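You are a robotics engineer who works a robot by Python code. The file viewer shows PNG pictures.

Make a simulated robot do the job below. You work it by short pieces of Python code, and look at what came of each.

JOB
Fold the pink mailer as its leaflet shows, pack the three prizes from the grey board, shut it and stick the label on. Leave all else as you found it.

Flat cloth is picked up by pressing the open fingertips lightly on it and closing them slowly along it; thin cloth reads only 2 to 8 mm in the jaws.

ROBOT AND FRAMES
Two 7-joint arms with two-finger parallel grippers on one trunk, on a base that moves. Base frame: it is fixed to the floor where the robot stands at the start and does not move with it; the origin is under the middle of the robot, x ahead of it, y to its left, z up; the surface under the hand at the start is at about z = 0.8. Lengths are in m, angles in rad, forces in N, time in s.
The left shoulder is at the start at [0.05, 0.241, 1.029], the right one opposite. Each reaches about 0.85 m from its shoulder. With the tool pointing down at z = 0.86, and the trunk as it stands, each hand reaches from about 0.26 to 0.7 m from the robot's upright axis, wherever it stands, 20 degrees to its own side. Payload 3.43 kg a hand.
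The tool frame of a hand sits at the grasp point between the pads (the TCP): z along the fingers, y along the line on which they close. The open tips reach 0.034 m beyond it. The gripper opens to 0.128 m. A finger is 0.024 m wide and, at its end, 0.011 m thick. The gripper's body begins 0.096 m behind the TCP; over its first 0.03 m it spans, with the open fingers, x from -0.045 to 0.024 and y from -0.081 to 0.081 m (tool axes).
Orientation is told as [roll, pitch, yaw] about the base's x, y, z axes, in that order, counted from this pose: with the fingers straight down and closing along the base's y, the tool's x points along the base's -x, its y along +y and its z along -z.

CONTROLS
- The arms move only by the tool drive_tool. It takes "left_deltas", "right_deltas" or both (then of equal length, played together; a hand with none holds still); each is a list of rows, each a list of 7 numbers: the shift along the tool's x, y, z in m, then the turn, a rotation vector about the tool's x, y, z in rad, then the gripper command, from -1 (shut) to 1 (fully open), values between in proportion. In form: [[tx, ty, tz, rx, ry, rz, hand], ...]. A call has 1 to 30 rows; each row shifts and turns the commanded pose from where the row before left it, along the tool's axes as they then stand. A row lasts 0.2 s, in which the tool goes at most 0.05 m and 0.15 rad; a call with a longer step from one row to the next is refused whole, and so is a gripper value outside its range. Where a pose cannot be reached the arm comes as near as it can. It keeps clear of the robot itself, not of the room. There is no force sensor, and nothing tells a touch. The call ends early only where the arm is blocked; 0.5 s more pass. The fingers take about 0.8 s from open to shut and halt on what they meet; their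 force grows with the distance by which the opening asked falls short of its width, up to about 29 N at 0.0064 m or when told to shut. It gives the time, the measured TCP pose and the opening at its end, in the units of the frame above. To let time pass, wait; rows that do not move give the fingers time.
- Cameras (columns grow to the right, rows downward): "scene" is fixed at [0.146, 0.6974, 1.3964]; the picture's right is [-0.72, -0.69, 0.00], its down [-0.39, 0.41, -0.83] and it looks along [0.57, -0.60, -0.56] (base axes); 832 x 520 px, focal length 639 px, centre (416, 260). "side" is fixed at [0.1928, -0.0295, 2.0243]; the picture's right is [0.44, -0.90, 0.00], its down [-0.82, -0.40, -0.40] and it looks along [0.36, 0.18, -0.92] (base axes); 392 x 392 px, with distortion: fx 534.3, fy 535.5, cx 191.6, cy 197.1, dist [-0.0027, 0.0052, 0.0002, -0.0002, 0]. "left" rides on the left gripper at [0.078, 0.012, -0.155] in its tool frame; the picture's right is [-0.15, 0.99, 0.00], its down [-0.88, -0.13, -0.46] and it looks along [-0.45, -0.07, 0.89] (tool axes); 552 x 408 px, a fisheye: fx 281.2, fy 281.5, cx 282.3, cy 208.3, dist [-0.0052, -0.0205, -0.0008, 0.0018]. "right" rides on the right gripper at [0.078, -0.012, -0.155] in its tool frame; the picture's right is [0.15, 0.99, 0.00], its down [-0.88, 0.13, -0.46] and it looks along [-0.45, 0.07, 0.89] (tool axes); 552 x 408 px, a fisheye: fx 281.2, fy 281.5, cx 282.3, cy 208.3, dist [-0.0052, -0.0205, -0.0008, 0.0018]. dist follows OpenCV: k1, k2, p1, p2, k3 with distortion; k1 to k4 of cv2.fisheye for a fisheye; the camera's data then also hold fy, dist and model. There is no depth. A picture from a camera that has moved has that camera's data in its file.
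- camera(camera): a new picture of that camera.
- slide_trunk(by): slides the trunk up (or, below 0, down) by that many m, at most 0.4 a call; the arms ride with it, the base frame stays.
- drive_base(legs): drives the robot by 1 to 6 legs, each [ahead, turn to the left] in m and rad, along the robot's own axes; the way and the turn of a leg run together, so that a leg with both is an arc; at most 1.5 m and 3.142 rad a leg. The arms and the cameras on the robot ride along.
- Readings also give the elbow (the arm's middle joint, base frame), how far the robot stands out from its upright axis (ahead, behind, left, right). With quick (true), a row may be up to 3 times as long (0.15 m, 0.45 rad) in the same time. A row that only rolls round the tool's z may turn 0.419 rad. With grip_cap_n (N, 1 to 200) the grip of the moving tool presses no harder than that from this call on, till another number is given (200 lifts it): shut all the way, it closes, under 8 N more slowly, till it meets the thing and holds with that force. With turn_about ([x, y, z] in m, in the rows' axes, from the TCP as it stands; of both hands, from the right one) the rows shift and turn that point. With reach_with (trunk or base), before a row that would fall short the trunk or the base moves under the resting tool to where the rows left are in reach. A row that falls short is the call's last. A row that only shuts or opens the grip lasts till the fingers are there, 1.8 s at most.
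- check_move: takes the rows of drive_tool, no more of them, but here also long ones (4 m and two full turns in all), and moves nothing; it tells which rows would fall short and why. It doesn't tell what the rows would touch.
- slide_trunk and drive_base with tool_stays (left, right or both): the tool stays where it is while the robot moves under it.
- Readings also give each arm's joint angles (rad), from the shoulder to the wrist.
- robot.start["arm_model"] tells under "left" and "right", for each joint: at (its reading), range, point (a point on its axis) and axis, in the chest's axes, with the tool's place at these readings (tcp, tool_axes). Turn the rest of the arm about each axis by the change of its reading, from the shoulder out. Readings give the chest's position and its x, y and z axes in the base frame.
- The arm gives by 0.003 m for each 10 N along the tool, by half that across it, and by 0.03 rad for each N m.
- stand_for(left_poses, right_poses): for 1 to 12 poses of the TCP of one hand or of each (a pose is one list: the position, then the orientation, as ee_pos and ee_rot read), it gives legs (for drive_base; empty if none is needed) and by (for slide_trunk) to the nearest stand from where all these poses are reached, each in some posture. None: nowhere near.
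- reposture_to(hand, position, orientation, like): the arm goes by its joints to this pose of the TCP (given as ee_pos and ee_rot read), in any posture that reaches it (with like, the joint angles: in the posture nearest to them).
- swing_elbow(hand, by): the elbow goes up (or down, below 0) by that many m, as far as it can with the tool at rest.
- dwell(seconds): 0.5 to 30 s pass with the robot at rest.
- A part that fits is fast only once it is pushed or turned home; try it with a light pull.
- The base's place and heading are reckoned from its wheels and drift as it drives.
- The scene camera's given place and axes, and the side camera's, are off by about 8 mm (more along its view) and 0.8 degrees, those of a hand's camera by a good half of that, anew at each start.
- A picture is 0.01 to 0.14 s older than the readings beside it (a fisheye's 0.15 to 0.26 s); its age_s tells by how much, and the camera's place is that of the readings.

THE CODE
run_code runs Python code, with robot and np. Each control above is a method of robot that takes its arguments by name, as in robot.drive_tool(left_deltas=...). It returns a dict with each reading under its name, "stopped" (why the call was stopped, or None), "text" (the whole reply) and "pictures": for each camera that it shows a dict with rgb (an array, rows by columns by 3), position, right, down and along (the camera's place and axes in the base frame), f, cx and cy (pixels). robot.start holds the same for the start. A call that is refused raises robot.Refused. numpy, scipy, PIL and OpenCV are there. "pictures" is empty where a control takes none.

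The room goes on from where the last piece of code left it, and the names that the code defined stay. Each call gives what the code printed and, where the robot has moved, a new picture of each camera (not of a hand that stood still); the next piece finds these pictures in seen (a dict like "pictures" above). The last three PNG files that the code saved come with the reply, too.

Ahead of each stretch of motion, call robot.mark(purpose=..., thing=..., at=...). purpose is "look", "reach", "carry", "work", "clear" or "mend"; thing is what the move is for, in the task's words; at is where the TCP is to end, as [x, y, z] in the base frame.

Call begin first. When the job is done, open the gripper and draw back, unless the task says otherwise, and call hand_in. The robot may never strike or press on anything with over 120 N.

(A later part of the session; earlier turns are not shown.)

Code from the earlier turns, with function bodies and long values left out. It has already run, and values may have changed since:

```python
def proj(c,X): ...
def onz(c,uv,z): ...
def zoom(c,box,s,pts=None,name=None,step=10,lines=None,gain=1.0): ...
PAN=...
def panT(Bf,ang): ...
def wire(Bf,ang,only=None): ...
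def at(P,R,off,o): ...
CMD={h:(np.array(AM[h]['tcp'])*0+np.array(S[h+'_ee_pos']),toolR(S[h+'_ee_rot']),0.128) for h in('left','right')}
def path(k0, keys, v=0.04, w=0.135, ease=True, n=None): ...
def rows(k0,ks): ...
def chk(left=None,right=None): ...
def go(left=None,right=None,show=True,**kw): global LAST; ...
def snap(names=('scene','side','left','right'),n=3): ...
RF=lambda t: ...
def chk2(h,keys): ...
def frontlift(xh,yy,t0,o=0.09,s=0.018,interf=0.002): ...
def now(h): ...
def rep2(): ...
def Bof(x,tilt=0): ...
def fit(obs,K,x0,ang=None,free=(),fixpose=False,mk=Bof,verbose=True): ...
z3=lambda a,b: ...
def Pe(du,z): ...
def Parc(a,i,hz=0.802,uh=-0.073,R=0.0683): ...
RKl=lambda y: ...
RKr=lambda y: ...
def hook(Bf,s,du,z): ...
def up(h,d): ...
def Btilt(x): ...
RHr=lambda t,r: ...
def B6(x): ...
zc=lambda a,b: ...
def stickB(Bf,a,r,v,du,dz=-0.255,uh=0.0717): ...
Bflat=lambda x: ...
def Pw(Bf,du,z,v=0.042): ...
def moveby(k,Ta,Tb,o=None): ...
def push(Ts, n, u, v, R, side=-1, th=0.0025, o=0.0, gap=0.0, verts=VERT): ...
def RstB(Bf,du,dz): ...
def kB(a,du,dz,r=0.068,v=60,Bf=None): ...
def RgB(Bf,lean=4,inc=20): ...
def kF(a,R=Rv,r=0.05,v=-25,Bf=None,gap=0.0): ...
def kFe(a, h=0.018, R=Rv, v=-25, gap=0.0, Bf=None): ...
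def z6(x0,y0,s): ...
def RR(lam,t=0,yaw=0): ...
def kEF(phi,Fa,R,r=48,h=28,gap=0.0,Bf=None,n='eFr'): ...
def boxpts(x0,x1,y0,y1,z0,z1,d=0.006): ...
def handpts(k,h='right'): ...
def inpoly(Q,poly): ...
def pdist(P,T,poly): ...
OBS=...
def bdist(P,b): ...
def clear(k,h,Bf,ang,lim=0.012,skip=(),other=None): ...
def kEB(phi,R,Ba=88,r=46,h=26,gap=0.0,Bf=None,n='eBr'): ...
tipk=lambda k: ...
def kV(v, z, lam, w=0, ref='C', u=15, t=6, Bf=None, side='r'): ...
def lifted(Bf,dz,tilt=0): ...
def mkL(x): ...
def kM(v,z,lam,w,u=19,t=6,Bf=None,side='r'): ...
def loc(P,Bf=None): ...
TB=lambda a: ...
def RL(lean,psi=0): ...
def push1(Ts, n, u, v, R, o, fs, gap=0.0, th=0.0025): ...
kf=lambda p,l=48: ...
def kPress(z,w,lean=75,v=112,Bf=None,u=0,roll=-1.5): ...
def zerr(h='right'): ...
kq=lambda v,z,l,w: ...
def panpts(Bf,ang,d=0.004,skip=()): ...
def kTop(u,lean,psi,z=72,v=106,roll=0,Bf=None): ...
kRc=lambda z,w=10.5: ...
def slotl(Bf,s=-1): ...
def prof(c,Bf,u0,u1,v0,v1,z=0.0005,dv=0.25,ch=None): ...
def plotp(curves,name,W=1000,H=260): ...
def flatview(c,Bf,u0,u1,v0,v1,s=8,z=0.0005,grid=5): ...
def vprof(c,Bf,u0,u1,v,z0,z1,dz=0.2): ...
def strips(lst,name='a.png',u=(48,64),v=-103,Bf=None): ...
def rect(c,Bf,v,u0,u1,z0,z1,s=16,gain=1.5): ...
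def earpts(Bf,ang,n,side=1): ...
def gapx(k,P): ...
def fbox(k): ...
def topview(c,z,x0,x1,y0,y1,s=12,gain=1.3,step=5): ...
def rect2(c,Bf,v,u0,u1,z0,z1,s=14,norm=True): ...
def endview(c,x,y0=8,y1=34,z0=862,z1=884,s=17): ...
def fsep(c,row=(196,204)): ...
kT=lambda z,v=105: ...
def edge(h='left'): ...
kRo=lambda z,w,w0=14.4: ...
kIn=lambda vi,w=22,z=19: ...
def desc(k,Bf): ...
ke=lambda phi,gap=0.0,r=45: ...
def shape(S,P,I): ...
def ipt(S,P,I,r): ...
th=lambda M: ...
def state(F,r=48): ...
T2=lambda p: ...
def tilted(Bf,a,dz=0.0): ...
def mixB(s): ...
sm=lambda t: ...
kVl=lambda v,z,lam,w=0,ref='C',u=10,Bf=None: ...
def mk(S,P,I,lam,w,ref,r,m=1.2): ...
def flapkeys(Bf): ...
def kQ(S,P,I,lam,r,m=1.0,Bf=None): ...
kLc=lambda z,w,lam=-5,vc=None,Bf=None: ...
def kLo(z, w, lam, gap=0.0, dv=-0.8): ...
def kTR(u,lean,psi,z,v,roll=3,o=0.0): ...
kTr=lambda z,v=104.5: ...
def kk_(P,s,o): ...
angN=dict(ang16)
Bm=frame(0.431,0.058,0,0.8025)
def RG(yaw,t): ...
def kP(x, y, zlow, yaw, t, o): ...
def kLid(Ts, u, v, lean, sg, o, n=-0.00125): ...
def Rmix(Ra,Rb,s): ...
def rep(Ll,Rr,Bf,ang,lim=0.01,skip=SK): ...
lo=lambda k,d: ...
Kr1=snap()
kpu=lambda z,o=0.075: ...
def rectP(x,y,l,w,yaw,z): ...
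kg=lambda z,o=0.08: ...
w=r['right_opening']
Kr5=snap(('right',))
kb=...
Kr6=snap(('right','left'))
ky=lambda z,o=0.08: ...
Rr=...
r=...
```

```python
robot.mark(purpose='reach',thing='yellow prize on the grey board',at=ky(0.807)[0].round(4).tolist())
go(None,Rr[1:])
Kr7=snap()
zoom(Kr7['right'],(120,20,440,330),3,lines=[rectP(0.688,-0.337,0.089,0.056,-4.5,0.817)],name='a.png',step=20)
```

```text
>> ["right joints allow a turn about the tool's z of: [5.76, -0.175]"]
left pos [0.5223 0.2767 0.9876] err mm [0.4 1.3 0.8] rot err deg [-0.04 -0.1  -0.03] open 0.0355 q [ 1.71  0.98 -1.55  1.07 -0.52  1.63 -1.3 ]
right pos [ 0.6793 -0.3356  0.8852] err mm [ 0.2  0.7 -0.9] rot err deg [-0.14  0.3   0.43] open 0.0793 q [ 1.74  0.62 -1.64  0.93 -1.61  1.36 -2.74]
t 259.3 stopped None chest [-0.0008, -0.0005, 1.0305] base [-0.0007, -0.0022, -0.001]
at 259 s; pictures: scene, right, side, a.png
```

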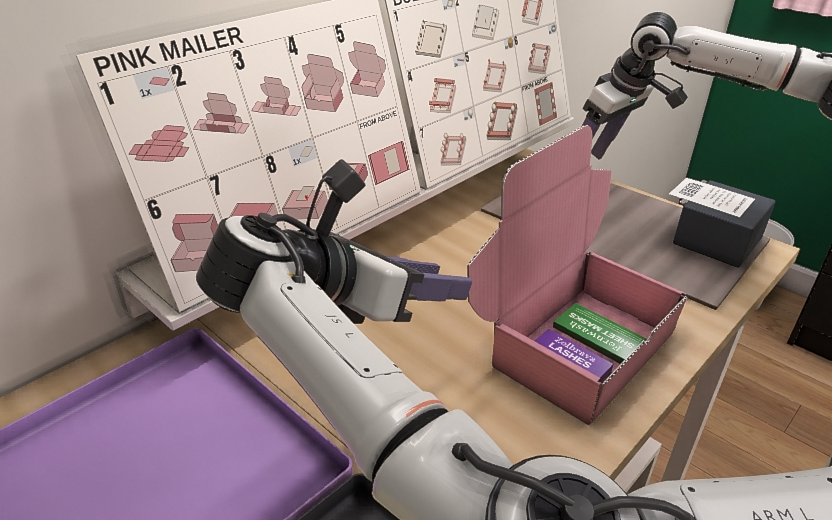

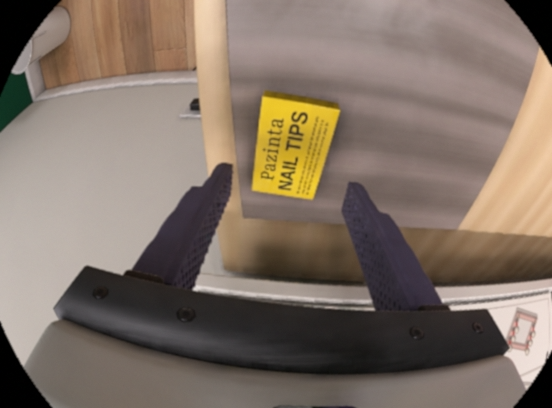

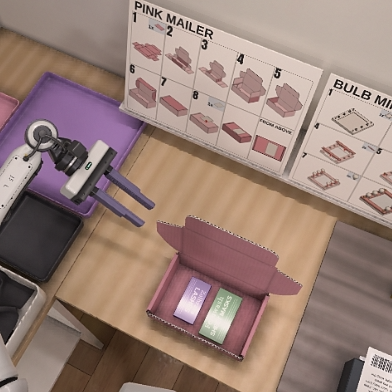

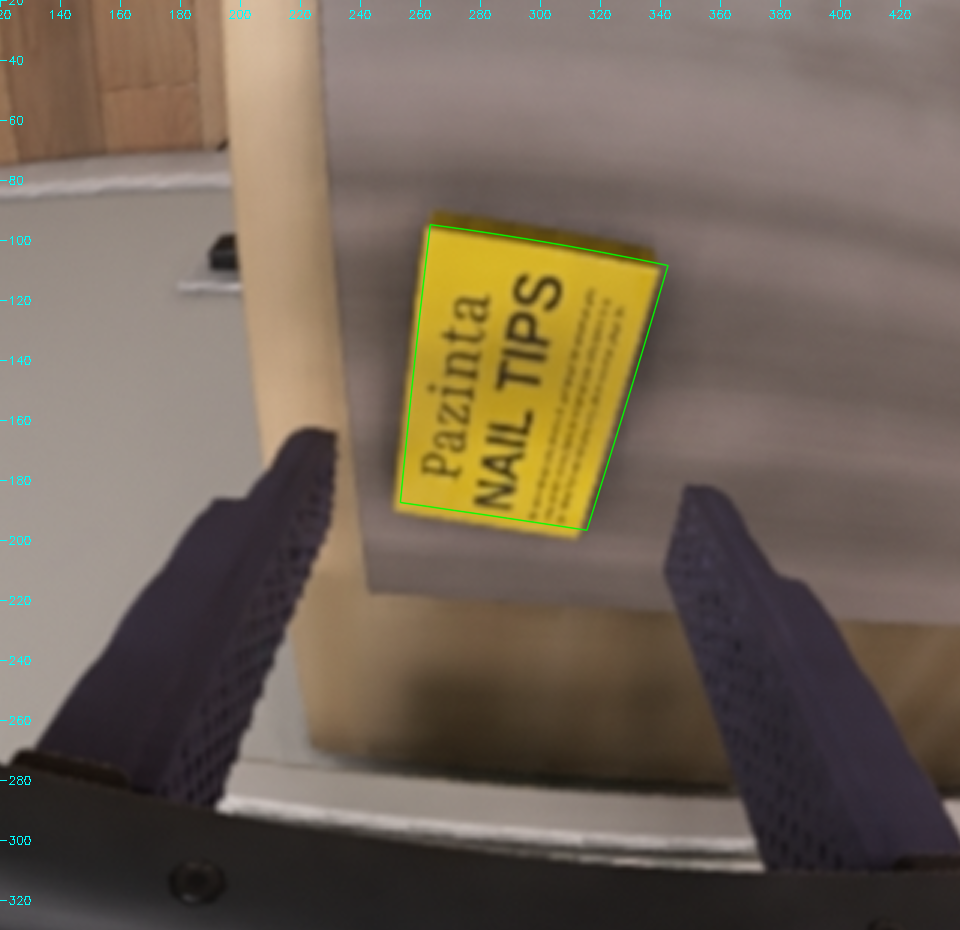

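```python
ky=lambda z,o=0.08: kP(0.6895,-0.3390,z,-4.5,20,o)
go(None,path(CMD['right'],[ky(0.8072,0.076)],v=0.022),show=False)
r=go(None,[ky(0.8072,0.0)],grip_cap_n=12)
print('width',r['right_opening'])
Kr8=snap(('right',))
zoom(Kr5['right'],(230,80,370,260),6,name='a.png',gain=1.5)
zoom(Kr6['left'],(285,110,385,180),12,name='b.png',gain=1.6)
```

```text
>> ["right joints allow a turn about the tool's z of: [5.76, -0.175]"]
>> ["right joints allow a turn about the tool's z of: [5.76, -0.175]"]
left pos [0.5223 0.2766 0.9875] err mm [0.4 1.2 0.7] rot err deg [-0.04 -0.1  -0.03] open 0.0355 q [ 1.71  0.98 -1.55  1.07 -0.52  1.63 -1.3 ]
right pos [ 0.6809 -0.3372  0.8438] err mm [0.3 1.1 0.5] rot err deg [-0.14 -0.44 -0.01] open 0.0542 q [ 1.67  0.64 -1.65  0.98 -1.64  1.28 -2.7 ]
t 262.3 stopped None chest [-0.0008, -0.0005, 1.0305] base [-0.0007, -0.0022, -0.001]
width 0.0542
at 262 s; pictures: scene, right, side, a.png, b.png
```

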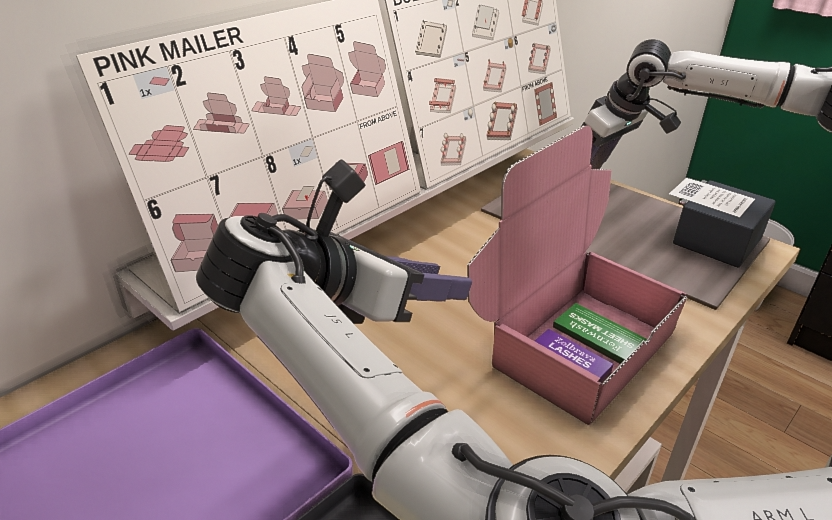

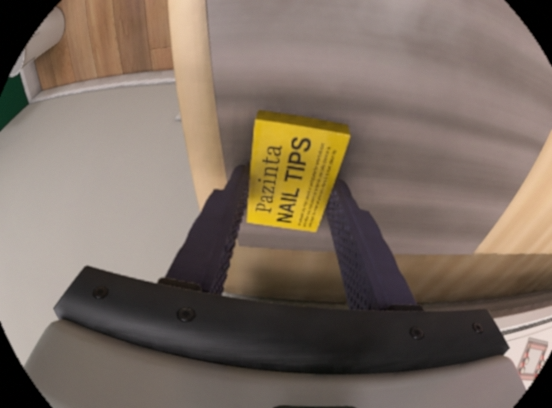

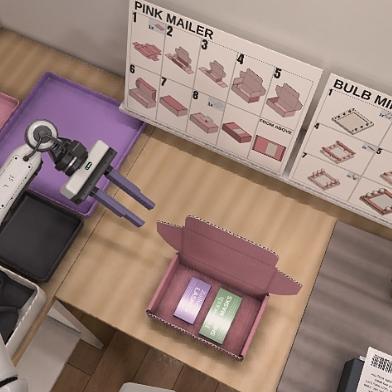

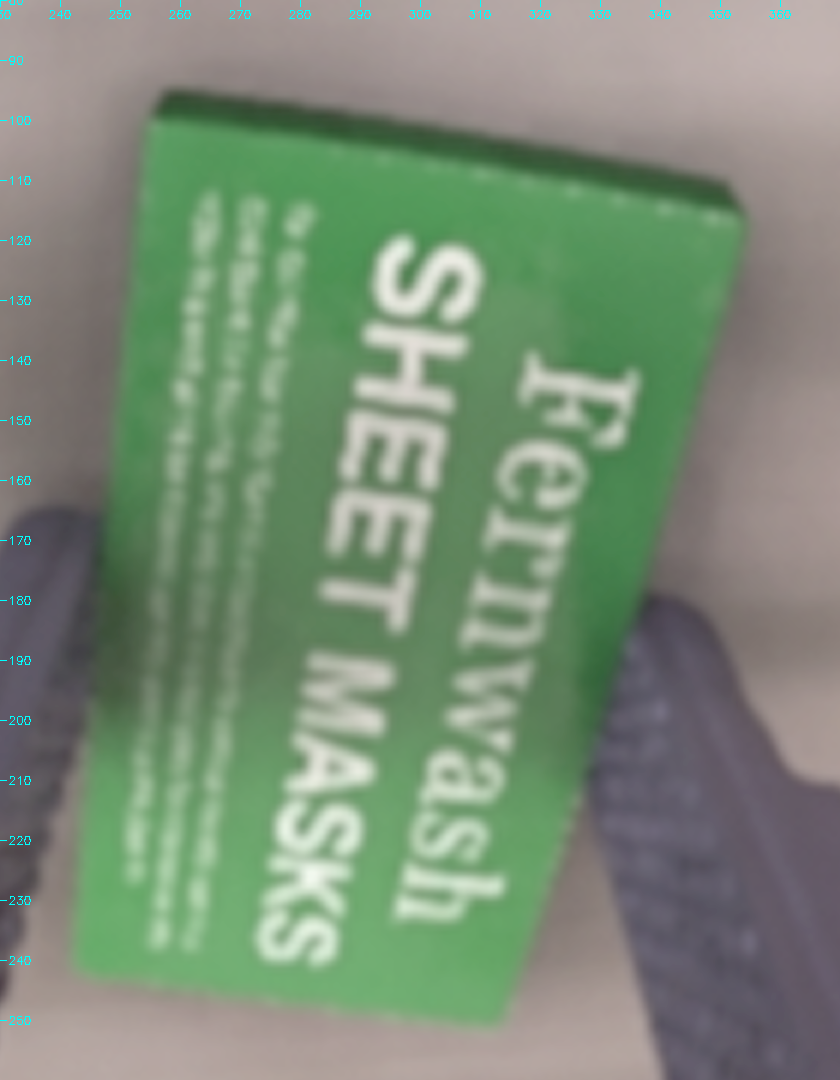

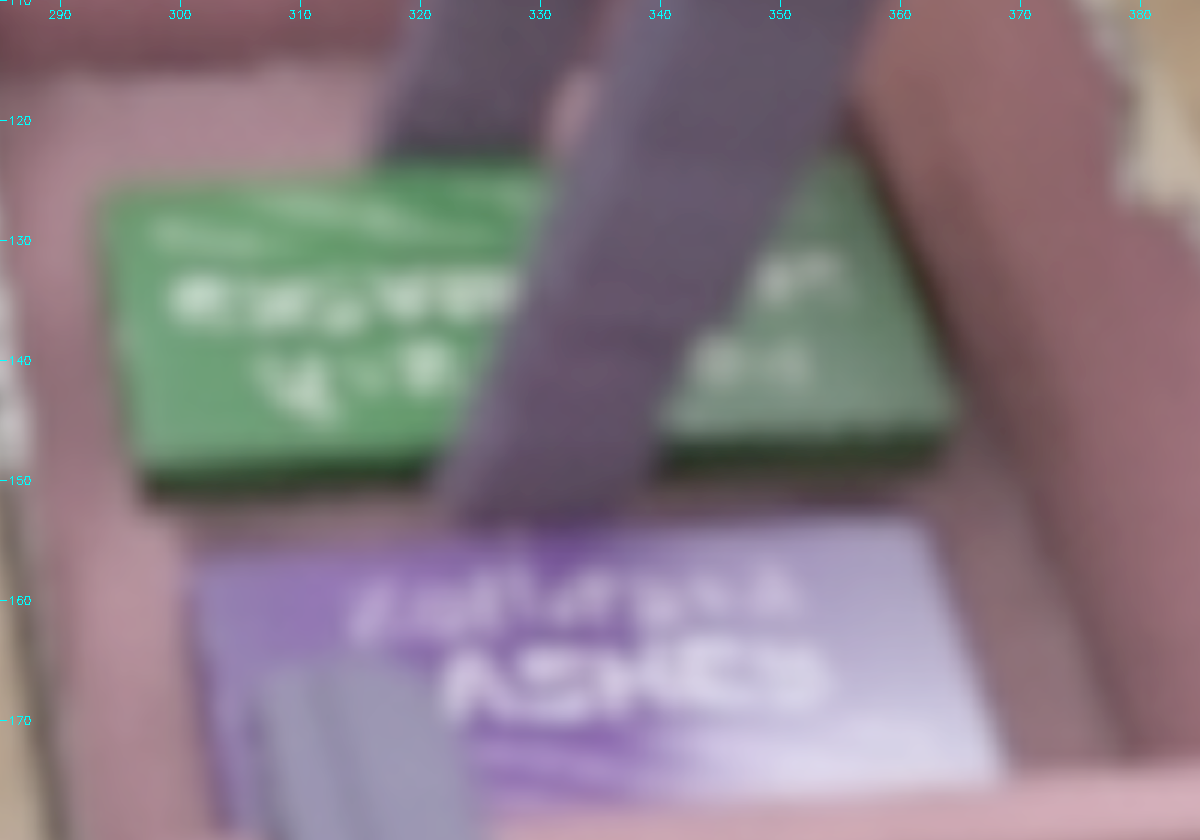

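```python
c=Kr5['right']
b=onz(c,[(257.5,94.8),(351,110.3)],0.806); print(b,np.linalg.norm(b[0]-b[1]))
for z in(0.812,0.814,0.816,0.818):
    P=onz(c,[(255,99.7),(354.5,116.2),(313.5,251),(241.7,241.5)],z); print(z,P[:2].round(4).tolist(),[round(np.linalg.norm(P[i]-P[(i+1)%4]),4) for i in range(4)])
c=Kr6['left']; b=onz(c,[(297,152.6)],0.802)[0]
for h in(0.006,0.008,0.01,0.012): print(h,proj(c,b+[0,0,h]))
print(onz(Kr6['left'],[(296.3,149.2),(365,144.8),(356,122.5),(292.8,125.8)],0.811).round(4))
```

```text
[[ 0.55156023 -0.23833234  0.806     ]
 [ 0.56633596 -0.18289765  0.806     ]] 0.057370087345399653
0.812 [[0.5527, -0.2392, 0.812], [0.568, -0.1818, 0.812]] [np.float64(0.0594), np.float64(0.1186), np.float64(0.0602), np.float64(0.1184)]
0.814 [[0.5522, -0.2389, 0.814], [0.5673, -0.1822, 0.814]] [np.float64(0.0587), np.float64(0.1171), np.float64(0.0594), np.float64(0.1169)]
0.816 [[0.5516, -0.2385, 0.816], [0.5665, -0.1826, 0.816]] [np.float64(0.0579), np.float64(0.1156), np.float64(0.0587), np.float64(0.1154)]
0.818 [[0.551, -0.2382, 0.818], [0.5657, -0.1829, 0.818]] [np.float64(0.0572), np.float64(0.1141), np.float64(0.0579), np.float64(0.1139)]
0.006 [[297.02827615 150.02663095]]
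0.008 [[297.03763431 149.15826624]]
0.01 [[297.04695646 148.28456112]]
0.012 [[297.0562411  147.40548394]]
[[ 0.4885  0.0518  0.811 ]
 [ 0.372   0.0493  0.811 ]
 [ 0.3728 -0.0095  0.811 ]
 [ 0.4884 -0.0073  0.811 ]]
at 262 s; pictures: none, as the robot has not moved
```

```python
kb=lambda z,o=0.0: kP(0.434,0.022,z,0,20,o)
Rr=path(CMD['right'],[ky(0.835,0),kP(0.62,-0.29,0.885,-4,20,0),kP(0.47,-0.195,0.905,-2,20,0),kP(0.425,-0.09,0.903,0,20,0),kP(0.428,0.0,0.893,0,20,0),kb(0.86),kb(0.826)],v=0.04)+[kb(0.818),kb(0.8152)]
rep(None,Rr,Bm,angN,0.015)
Tq=panT(Bm,angN); m=1
for k in Rr:
    Pz=(rectP(0.6895,-0.339,0.09,0.056,-4.5,0.806)-ky(0.8072)[0])@ky(0.8072)[1]@k[1].T+k[0]
    Pz=np.concatenate([np.linspace(Pz[i],Pz[i+1],20) for i in range(4)])
    m=min([m,bdist(Pz,OBS['label']).min()]+[pdist(Pz,Tq[n],PAN[n][2]).min() for n in('Wr','Pr','F','B','L')])
print('prize clearance',m)
r=chk(None,Rr)
if m>0.015 and 'every row is in reach' in r['text']:
    robot.mark(purpose='carry',thing='yellow prize into the pink mailer',at=kb(0.8152)[0].round(4).tolist())
    go(None,Rr)
    Kr9=snap(('right','left'))
    zoom(Kr9['left'],(250,60,430,230),5,name='a.png',step=20)
```

```text
0 [0.522 0.275 0.987] 36 [ 0.681 -0.338  0.868] 0 L:  | R: 
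1 [0.522 0.275 0.987] 36 [ 0.667 -0.329  0.894] 0 L:  | R: 
2 [0.522 0.275 0.987] 36 [ 0.633 -0.305  0.914] 0 L:  | R: 
3 [0.522 0.275 0.987] 36 [ 0.6   -0.283  0.924] 0 L:  | R: 
4 [0.522 0.275 0.987] 36 [ 0.566 -0.264  0.93 ] 0 L:  | R: 
5 [0.522 0.275 0.987] 36 [ 0.529 -0.245  0.936] 0 L:  | R: 
6 [0.522 0.275 0.987] 36 [ 0.494 -0.224  0.939] 0 L:  | R: 
7 [0.522 0.275 0.987] 36 [ 0.466 -0.201  0.941] 0 L:  | R: 
8 [0.522 0.275 0.987] 36 [ 0.445 -0.171  0.941] 0 L:  | R: 
9 [0.522 0.275 0.987] 36 [ 0.426 -0.135  0.94 ] 0 L:  | R: 
10 [0.522 0.275 0.987] 36 [ 0.416 -0.096  0.939] 0 L:  | R: 
11 [0.522 0.275 0.987] 36 [ 0.417 -0.056  0.937] 0 L:  | R: 
12 [0.522 0.275 0.987] 36 [ 0.418 -0.016  0.933] 0 L:  | R: 
13 [0.522 0.275 0.987] 36 [0.422 0.014 0.916] 0 L:  | R: 
14 [0.522 0.275 0.987] 36 [0.425 0.022 0.878] 0 L:  | R: 
15 [0.522 0.275 0.987] 36 [0.425 0.022 0.862] 0 L:  | R: 
16 [0.522 0.275 0.987] 36 [0.425 0.022 0.854] 0 L:  | R: 
17 [0.522 0.275 0.987] 36 [0.425 0.022 0.851] 0 L:  | R: f+/base:13 f+/table:14 f-/base:13 f-/table:14
prize clearance 0.022165891462090123
18 rows: every row is in reach
>> ["right joints allow a turn about the tool's z of: [4.538, -1.571]"]
left pos [0.5221 0.2767 0.9876] err mm [0.2 1.3 0.8] rot err deg [-0.04 -0.1  -0.03] open 0.0355 q [ 1.71  0.98 -1.55  1.06 -0.52  1.63 -1.3 ]
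right pos [0.4268 0.0233 0.85  ] err mm [ 1.7  1.3 -1.3] rot err deg [-0.16 -0.57  0.17] open 0.0537 q [ 1.86  0.17 -1.71  1.86 -1.68  1.44 -1.45]
t 266.2 stopped None chest [-0.001, -0.0005, 1.03] base [-0.0007, -0.0022, -0.001]
at 266 s; pictures: scene, right, side, a.png
```

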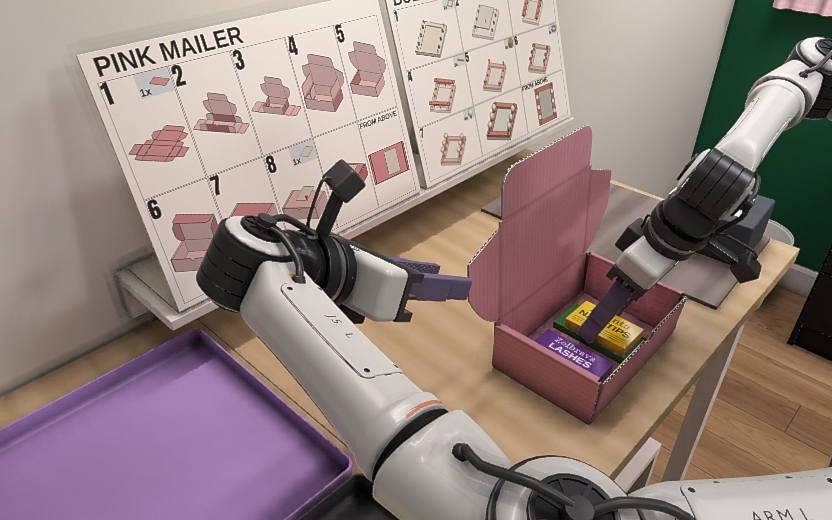

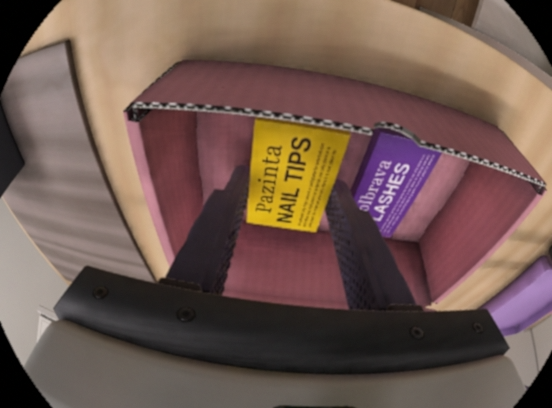

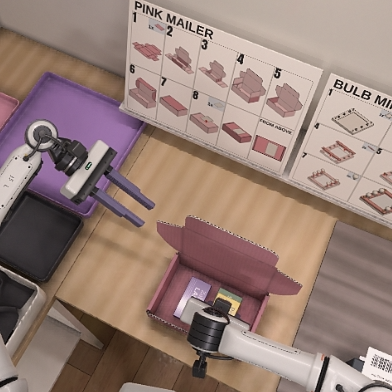

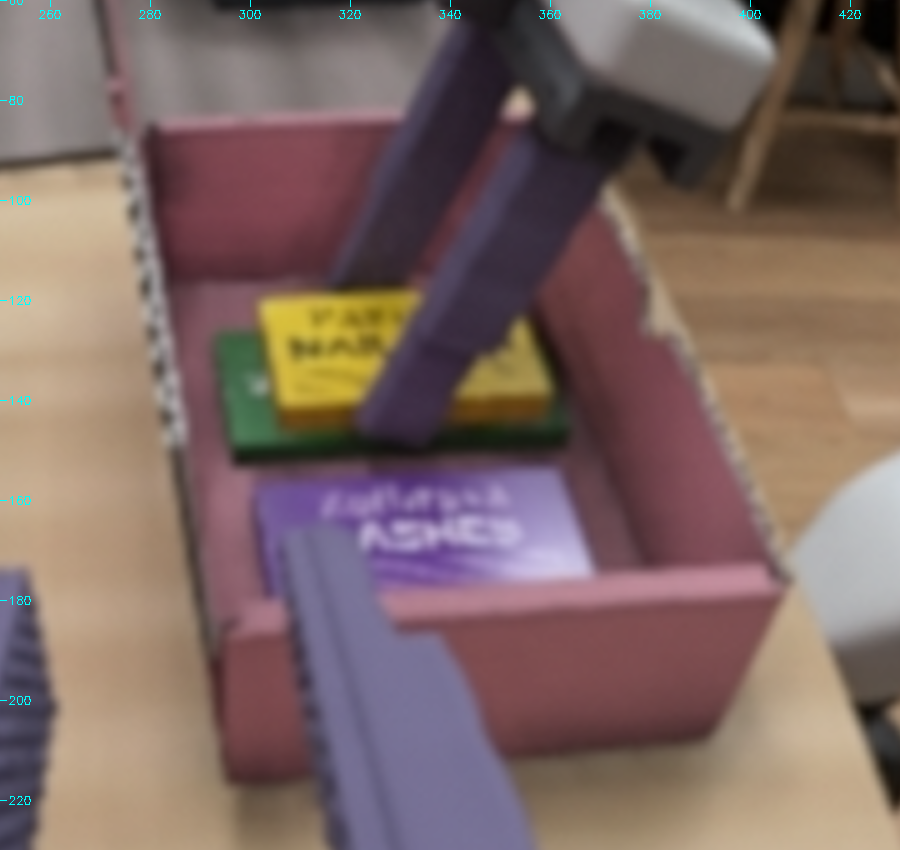

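```python
W=wire(Bm,angN,only=['F','B','L','T','Wl','Wr'])
zoom(Kr1['left'],(235,0,425,225),5,name='a.png',step=20,lines=W)
zoom(Kr1['scene'],(460,115,700,430),3.6,name='b.png',step=20,lines=W)
zoom(Kr1['scene'],(460,200,540,380),6.5,name='c.png',step=10,gain=1.3)
```

```text
at 266 s; pictures: a.png, b.png, c.png
```

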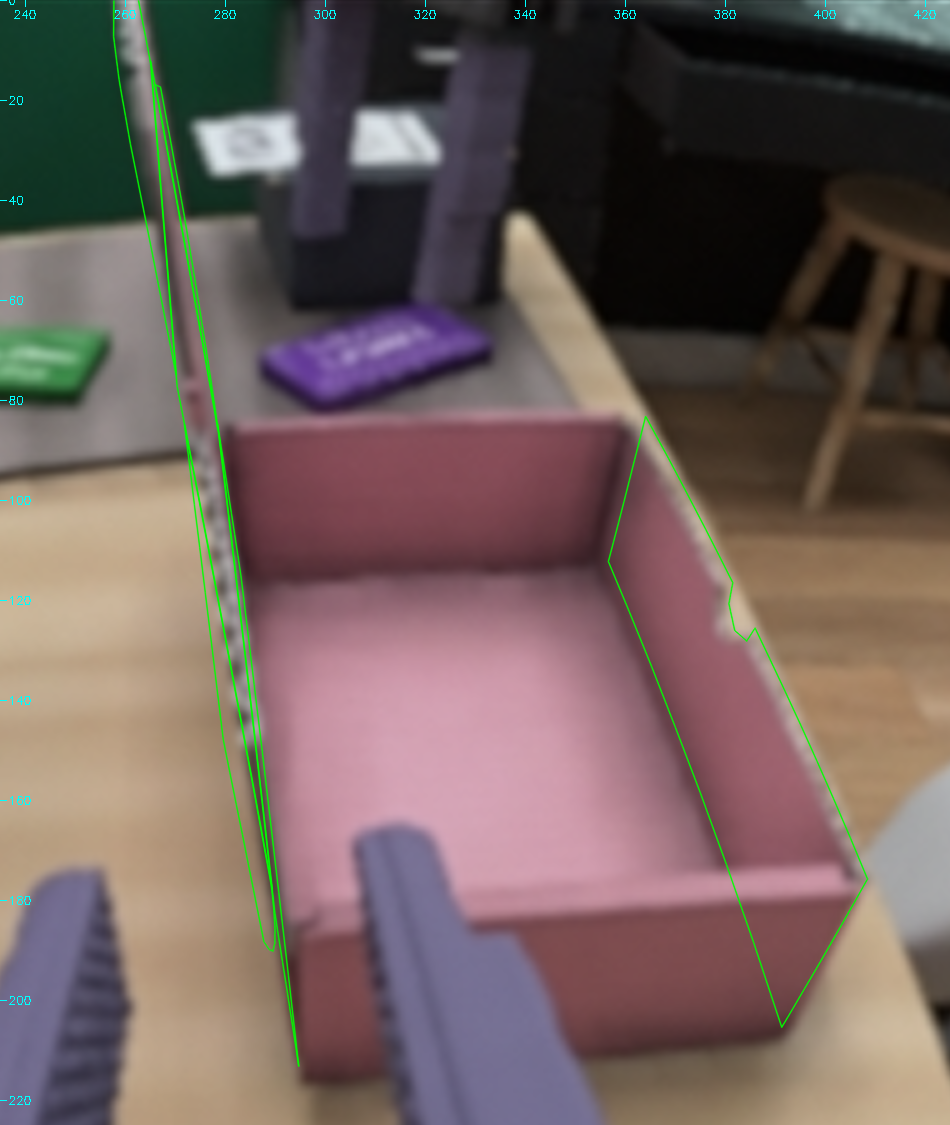

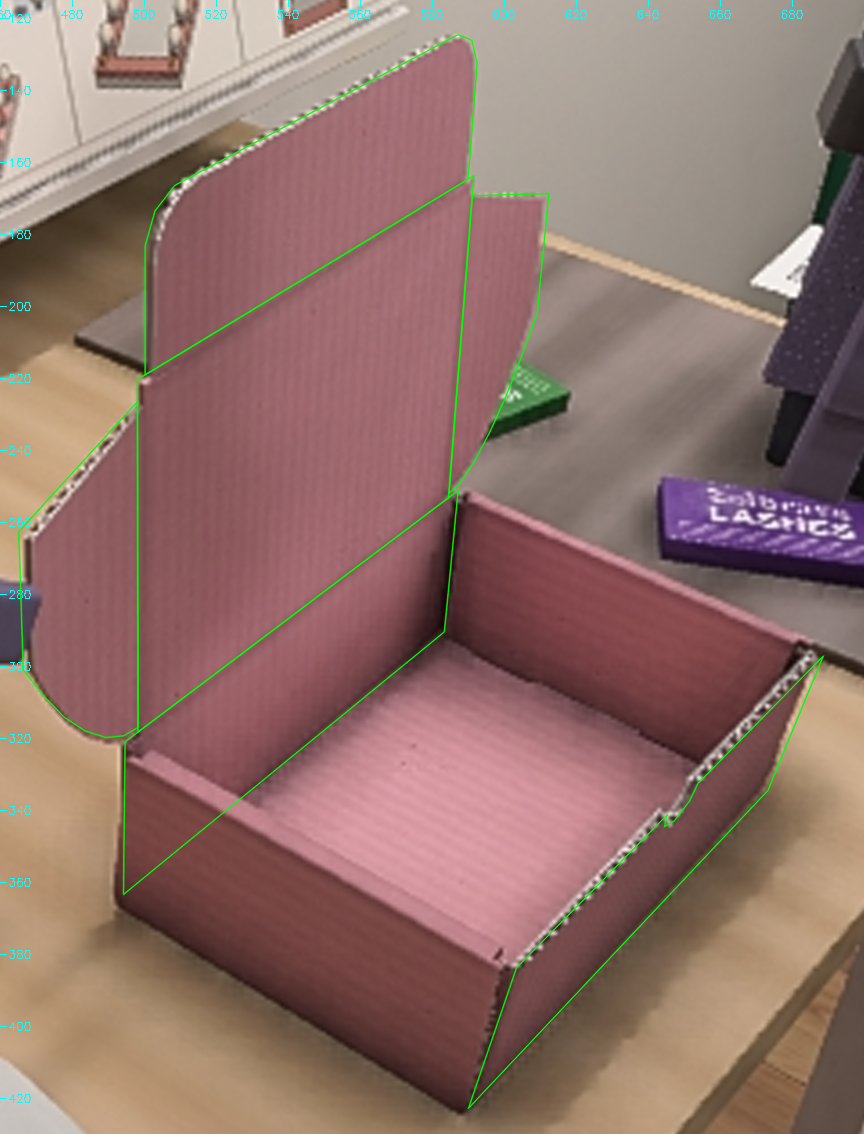

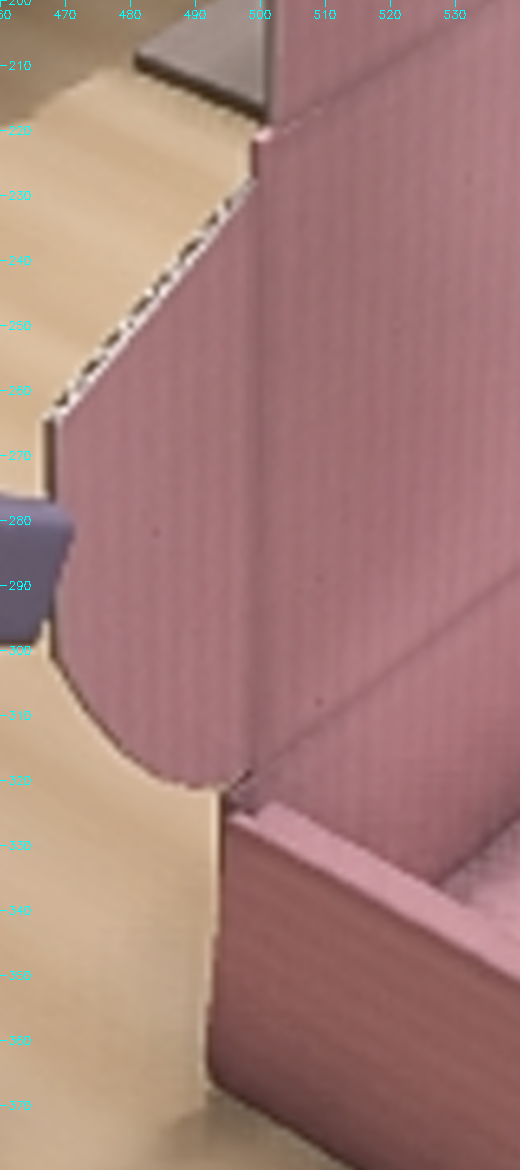

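```python
A0=dict(angN); A0.update(L=-0.1,T=0,Wl=0,Wr=0)
TH=0.00125
def AA(base=None,**k): a=dict(base or A0); a.update(k); return a
T0=panT(Bm,A0)
RRl=kLid(T0,221,-60,60,-1,0)[1]
def kT(phi,gap=0.0,v=-62,o=0.064,rho=43): return push1(panT(Bm,AA(T=phi)),'T',280+rho,v,RRl,o,-1,gap,TH)
def kW(al,gap=0.0,rho=43,u=222):
    Tq=panT(Bm,AA(Wr=al)); k=push1(Tq,'Wr',u,-102-rho,RRl,0.064,-1,gap,TH)
    tipf=k[0]+RRl@np.array([0,-(0.032+0.0055),0.034])           # front finger's tip centre
    d=(tipf-T0['L'][:3,3])@T0['L'][:3,2]-0.0055                   # its pad's distance before the lid's mid-plane
    o=0.064 if al<=90 else max(d+TH+0.004,0.0)
    o=min(o,0.064)
    return at(tipf,RRl,[0,-(o/2+0.0055),0.034],o)
kLp=lambda o: kLid(T0,221,62,60,1,o,0.0)
k0=CMD['right']; kr=kb(0.8125,0.0)
kro=kb(0.8125,0.064)
kT0=kT(0,0.008); kT0r=(kT0[0]+np.array([0.004,-0.06,0.0]),RRl,0.064)
Rr=path(kro,[kb(0.875,0.064),(np.array([0.425,-0.04,0.98]),Rmix(kro[1],RRl,0.3),0.064),(np.array([0.47,-0.11,1.06]),Rmix(kro[1],RRl,0.65),0.064),(kT0r[0]+np.array([-0.025,-0.005,0.004]),Rmix(kro[1],RRl,0.93),0.064),(kT0[0]+np.array([0.004,-0.03,0.0]),RRl,0.064),kT0],v=0.04,w=0.145)
Ll=[CMD['left']]*7+path(CMD['left'],[kLid(T0,228,120,60,1,0.03,0.0),kLp(0.024)],v=0.028)+[kLp(0.0)]
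rep(Ll,Rr,Bm,A0,0.02)
TF=[kT(p) for p in np.linspace(0,105,10)]
rep([kLp(0.0025)],TF,Bm,[AA(T=p) for p in np.linspace(0,105,10)],0.012)
als=list(np.linspace(0,168,15))
WF=[kW(a) for a in als]
rep([kLp(0.0025)],WF,Bm,[AA(T=55,Wr=p) for p in als],0.012)
print(robot.check_move(right_deltas=rows(CMD['right'],[kro]+Rr[::2]+TF[::3]+WF[::3]),left_deltas=rows(CMD['left'],[kLp(0.02)]*(1+len(Rr[::2]+TF[::3]+WF[::3]))))['text'])
```

```text
0 [0.522 0.275 0.987] 36 [0.425 0.022 0.875] 64 L:  | R: f-/Pr:18 f-/Ir:18
1 [0.522 0.275 0.987] 36 [0.425 0.022 0.911] 64 L:  | R: 
2 [0.522 0.275 0.987] 36 [0.425 0.016 0.932] 64 L:  | R: 
3 [0.522 0.275 0.987] 36 [0.425 0.002 0.947] 64 L:  | R: 
4 [0.522 0.275 0.987] 36 [ 0.425 -0.017  0.961] 64 L:  | R: 
5 [0.522 0.275 0.987] 36 [ 0.425 -0.035  0.974] 64 L:  | R: 
6 [0.522 0.275 0.987] 36 [ 0.426 -0.05   0.991] 64 L:  | R: 
7 [0.521 0.26  0.984] 35 [ 0.431 -0.068  1.01 ] 64 L: f+/Wl:16 f-/Wl:20 | R: 
8 [0.519 0.235 0.979] 33 [ 0.44  -0.086  1.029] 64 L: f+/Wl:16 f-/Wl:17 | R: 
9 [0.518 0.21  0.976] 30 [ 0.452 -0.1    1.046] 64 L: f+/Wl:15 f-/Wl:15 | R: 
10 [0.518 0.185 0.972] 28 [ 0.464 -0.109  1.057] 64 L: f+/L:14 f+/Wl:14 f-/L:14 f-/Wl:14 | R: 
11 [0.517 0.16  0.969] 25 [ 0.478 -0.11   1.062] 64 L: f+/L:13 f+/Wl:13 f-/L:12 f-/Wl:12 | R: 
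12 [0.517 0.149 0.968] 24 [ 0.498 -0.108  1.065] 64 L: f+/L:12 f+/Wl:12 f-/L:12 f-/Wl:12 | R: 
13 [0.517 0.149 0.968] 0 [ 0.522 -0.106  1.068] 64 L: f+/L:0 f+/T:19 f+/Wl:0 f-/L:0 f-/T:19 f-/Wl:0 | R: 
14 [0.517 0.149 0.968] 0 [ 0.546 -0.101  1.069] 64 L: f+/L:0 f+/T:19 f+/Wl:0 f-/L:0 f-/T:19 f-/Wl:0 | R: 
15 [0.517 0.149 0.968] 0 [ 0.571 -0.087  1.067] 64 L: f+/L:0 f+/T:19 f+/Wl:0 f-/L:0 f-/T:19 f-/Wl:0 | R: f-/T:16
16 [0.517 0.149 0.968] 0 [ 0.582 -0.049  1.065] 64 L: f+/L:0 f+/T:19 f+/Wl:0 f-/L:0 f-/T:19 f-/Wl:0 | R: f-/T:13
17 [0.517 0.149 0.968] 0 [ 0.578 -0.033  1.065] 64 L: f+/L:0 f+/T:19 f+/Wl:0 f-/L:0 f-/T:19 f-/Wl:0 | R: f-/T:7
0 [0.517 0.149 0.968] 2 [ 0.571 -0.033  1.066] 64 L: f+/L:1 f+/Wl:1 f-/L:1 f-/Wl:1 | R: f-/T:1
1 [0.517 0.149 0.968] 2 [ 0.564 -0.033  1.067] 64 L: f+/L:1 f+/Wl:1 f-/L:1 f-/Wl:1 | R: f-/T:1
2 [0.517 0.149 0.968] 2 [ 0.556 -0.033  1.068] 64 L: f+/L:1 f+/Wl:1 f-/L:1 f-/Wl:1 | R: f-/T:1
3 [0.517 0.149 0.968] 2 [ 0.549 -0.033  1.067] 64 L: f+/L:1 f+/Wl:1 f-/L:1 f-/Wl:1 | R: f-/T:1
4 [0.517 0.149 0.968] 2 [ 0.541 -0.033  1.064] 64 L: f+/L:1 f+/Wl:1 f-/L:1 f-/Wl:1 | R: f-/T:1
5 [0.517 0.149 0.968] 2 [ 0.533 -0.033  1.06 ] 64 L: f+/L:1 f+/Wl:1 f-/L:1 f-/Wl:1 | R: f-/T:1
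6 [0.517 0.149 0.968] 2 [ 0.526 -0.033  1.054] 64 L: f+/L:1 f+/Wl:1 f-/L:1 f-/Wl:1 | R: f-/T:1
7 [0.517 0.149 0.968] 2 [ 0.521 -0.033  1.046] 64 L: f+/L:1 f+/Wl:1 f-/L:1 f-/Wl:1 | R: f-/T:1
8 [0.517 0.149 0.968] 2 [ 0.517 -0.033  1.037] 64 L: f+/L:1 f+/Wl:1 f-/L:1 f-/Wl:1 | R: f-/T:1
9 [0.517 0.149 0.968] 2 [ 0.515 -0.033  1.029] 64 L: f+/L:1 f+/Wl:1 f-/L:1 f-/Wl:1 | R: f-/T:1
0 [0.517 0.149 0.968] 2 [ 0.562 -0.116  0.965] 64 L: f+/L:1 f+/Wl:1 f-/L:1 f-/Wl:1 | R: f-/Wr:1
1 [0.517 0.149 0.968] 2 [ 0.554 -0.117  0.966] 64 L: f+/L:1 f+/Wl:1 f-/L:1 f-/Wl:1 | R: f-/Wr:1
2 [0.517 0.149 0.968] 2 [ 0.545 -0.116  0.967] 64 L: f+/L:1 f+/Wl:1 f-/L:1 f-/Wl:1 | R: f-/Wr:1
3 [0.517 0.149 0.968] 2 [ 0.537 -0.114  0.967] 64 L: f+/L:1 f+/Wl:1 f-/L:1 f-/Wl:1 | R: f-/Wr:1
4 [0.517 0.149 0.968] 2 [ 0.529 -0.109  0.968] 64 L: f+/L:1 f+/Wl:1 f-/L:1 f-/Wl:1 | R: f-/Wr:1
5 [0.517 0.149 0.968] 2 [ 0.522 -0.103  0.969] 64 L: f+/L:1 f+/Wl:1 f-/L:1 f-/Wl:1 | R: f-/Wr:1
6 [0.517 0.149 0.968] 2 [ 0.517 -0.095  0.969] 64 L: f+/L:1 f+/Wl:1 f-/L:1 f-/Wl:1 | R: f-/Wr:1
7 [0.517 0.149 0.968] 2 [ 0.513 -0.086  0.97 ] 64 L: f+/L:1 f+/Wl:1 f-/L:1 f-/Wl:1 | R: f-/Wr:1
8 [0.517 0.149 0.968] 2 [ 0.501 -0.077  0.971] 43 L: f+/L:1 f+/Wl:1 f-/L:1 f-/Wl:1 | R: f+/L:5 f+/Wr:5 f-/Wr:1
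9 [0.517 0.149 0.968] 2 [ 0.501 -0.068  0.971] 43 L: f+/L:1 f+/Wl:1 f-/L:1 f-/Wl:1 | R: f+/L:5 f+/Wr:5 f-/Wr:1
10 [0.517 0.149 0.968] 2 [ 0.502 -0.06   0.971] 42 L: f+/L:1 f+/Wl:1 f-/L:1 f-/Wl:1 | R: f+/L:5 f+/Wr:5 f-/Wr:1
11 [0.517 0.149 0.968] 2 [ 0.504 -0.052  0.97 ] 38 L: f+/L:1 f+/Wl:1 f-/L:1 f-/Wl:1 | R: f+/L:5 f+/Wr:5 f-/Wr:1
12 [0.517 0.149 0.968] 2 [ 0.506 -0.044  0.97 ] 32 L: f+/L:1 f+/Wl:1 f-/L:1 f-/Wl:1 | R: f+/L:5 f+/Wr:5 f-/Wr:1
13 [0.517 0.149 0.968] 2 [ 0.51  -0.038  0.97 ] 25 L: f+/L:1 f+/Wl:1 f-/L:1 f-/Wl:1 | R: f+/L:5 f+/Wr:5 f-/Wr:1
14 [0.517 0.149 0.968] 2 [ 0.515 -0.033  0.969] 16 L: f+/L:1 f+/Wl:1 f-/L:1 f-/Wl:1 | R: f+/L:5 f+/Wr:5 f-/L:11 f-/Wr:1
every row is in reach
at 266 s; pictures: scene, side
```

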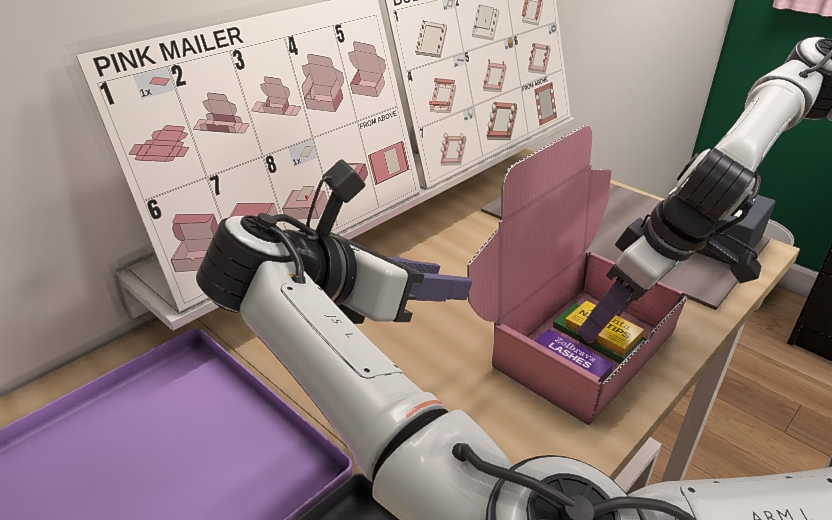

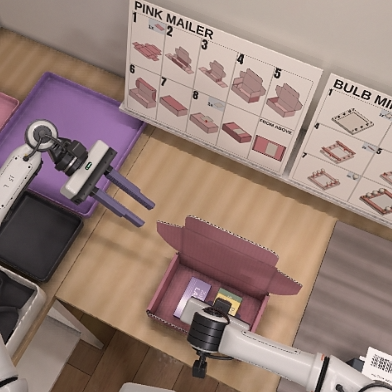

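```python
robot.mark(purpose='carry',thing='yellow prize into the pink mailer',at=kr[0].round(4).tolist())
r=go(None,[kr,kro],show=False); print(r['right_opening'])
assert r['right_opening']>0.058
robot.mark(purpose='reach',thing='tuck flap and lid of the pink mailer',at=kT0[0].round(4).tolist())
go(Ll,Rr,grip_cap_n=200)
Ks0=snap()
W=wire(Bm,A0,only=['F','B','L','T','Wl','Wr'])
zoom(Ks0['side'],(135,205,315,370),6,name='a.png',lines=W)
zoom(Ks0['right'],(130,20,470,330),3,name='b.png',lines=W,step=20)
```

```text
>> ["right joints allow a turn about the tool's z of: [4.538, -1.571]"]
0.0639
>> ["left joints allow a turn about the tool's z of: [2.094, -4.538]", "right joints allow a turn about the tool's z of: [4.363, -2.094]"]
left pos [0.5168 0.1507 0.9694] err mm [-0.6  1.3  1.2] rot err deg [ 0.07 -0.3   0.09] open 0.0026 q [ 1.7   0.92 -1.58  1.4  -0.54  1.26 -1.15]
right pos [ 0.5783 -0.0328  1.0638] err mm [-0.2  0.6 -1.3] rot err deg [-0.18  0.1  -0.14] open 0.0639 q [ 1.75  0.45 -1.35  0.95 -0.7   1.37 -0.93]
t 271.4 stopped None chest [-0.0008, -0.0007, 1.0274] base [-0.0007, -0.0022, -0.001]
at 271 s; pictures: scene, right, left, side, a.png, b.png
```

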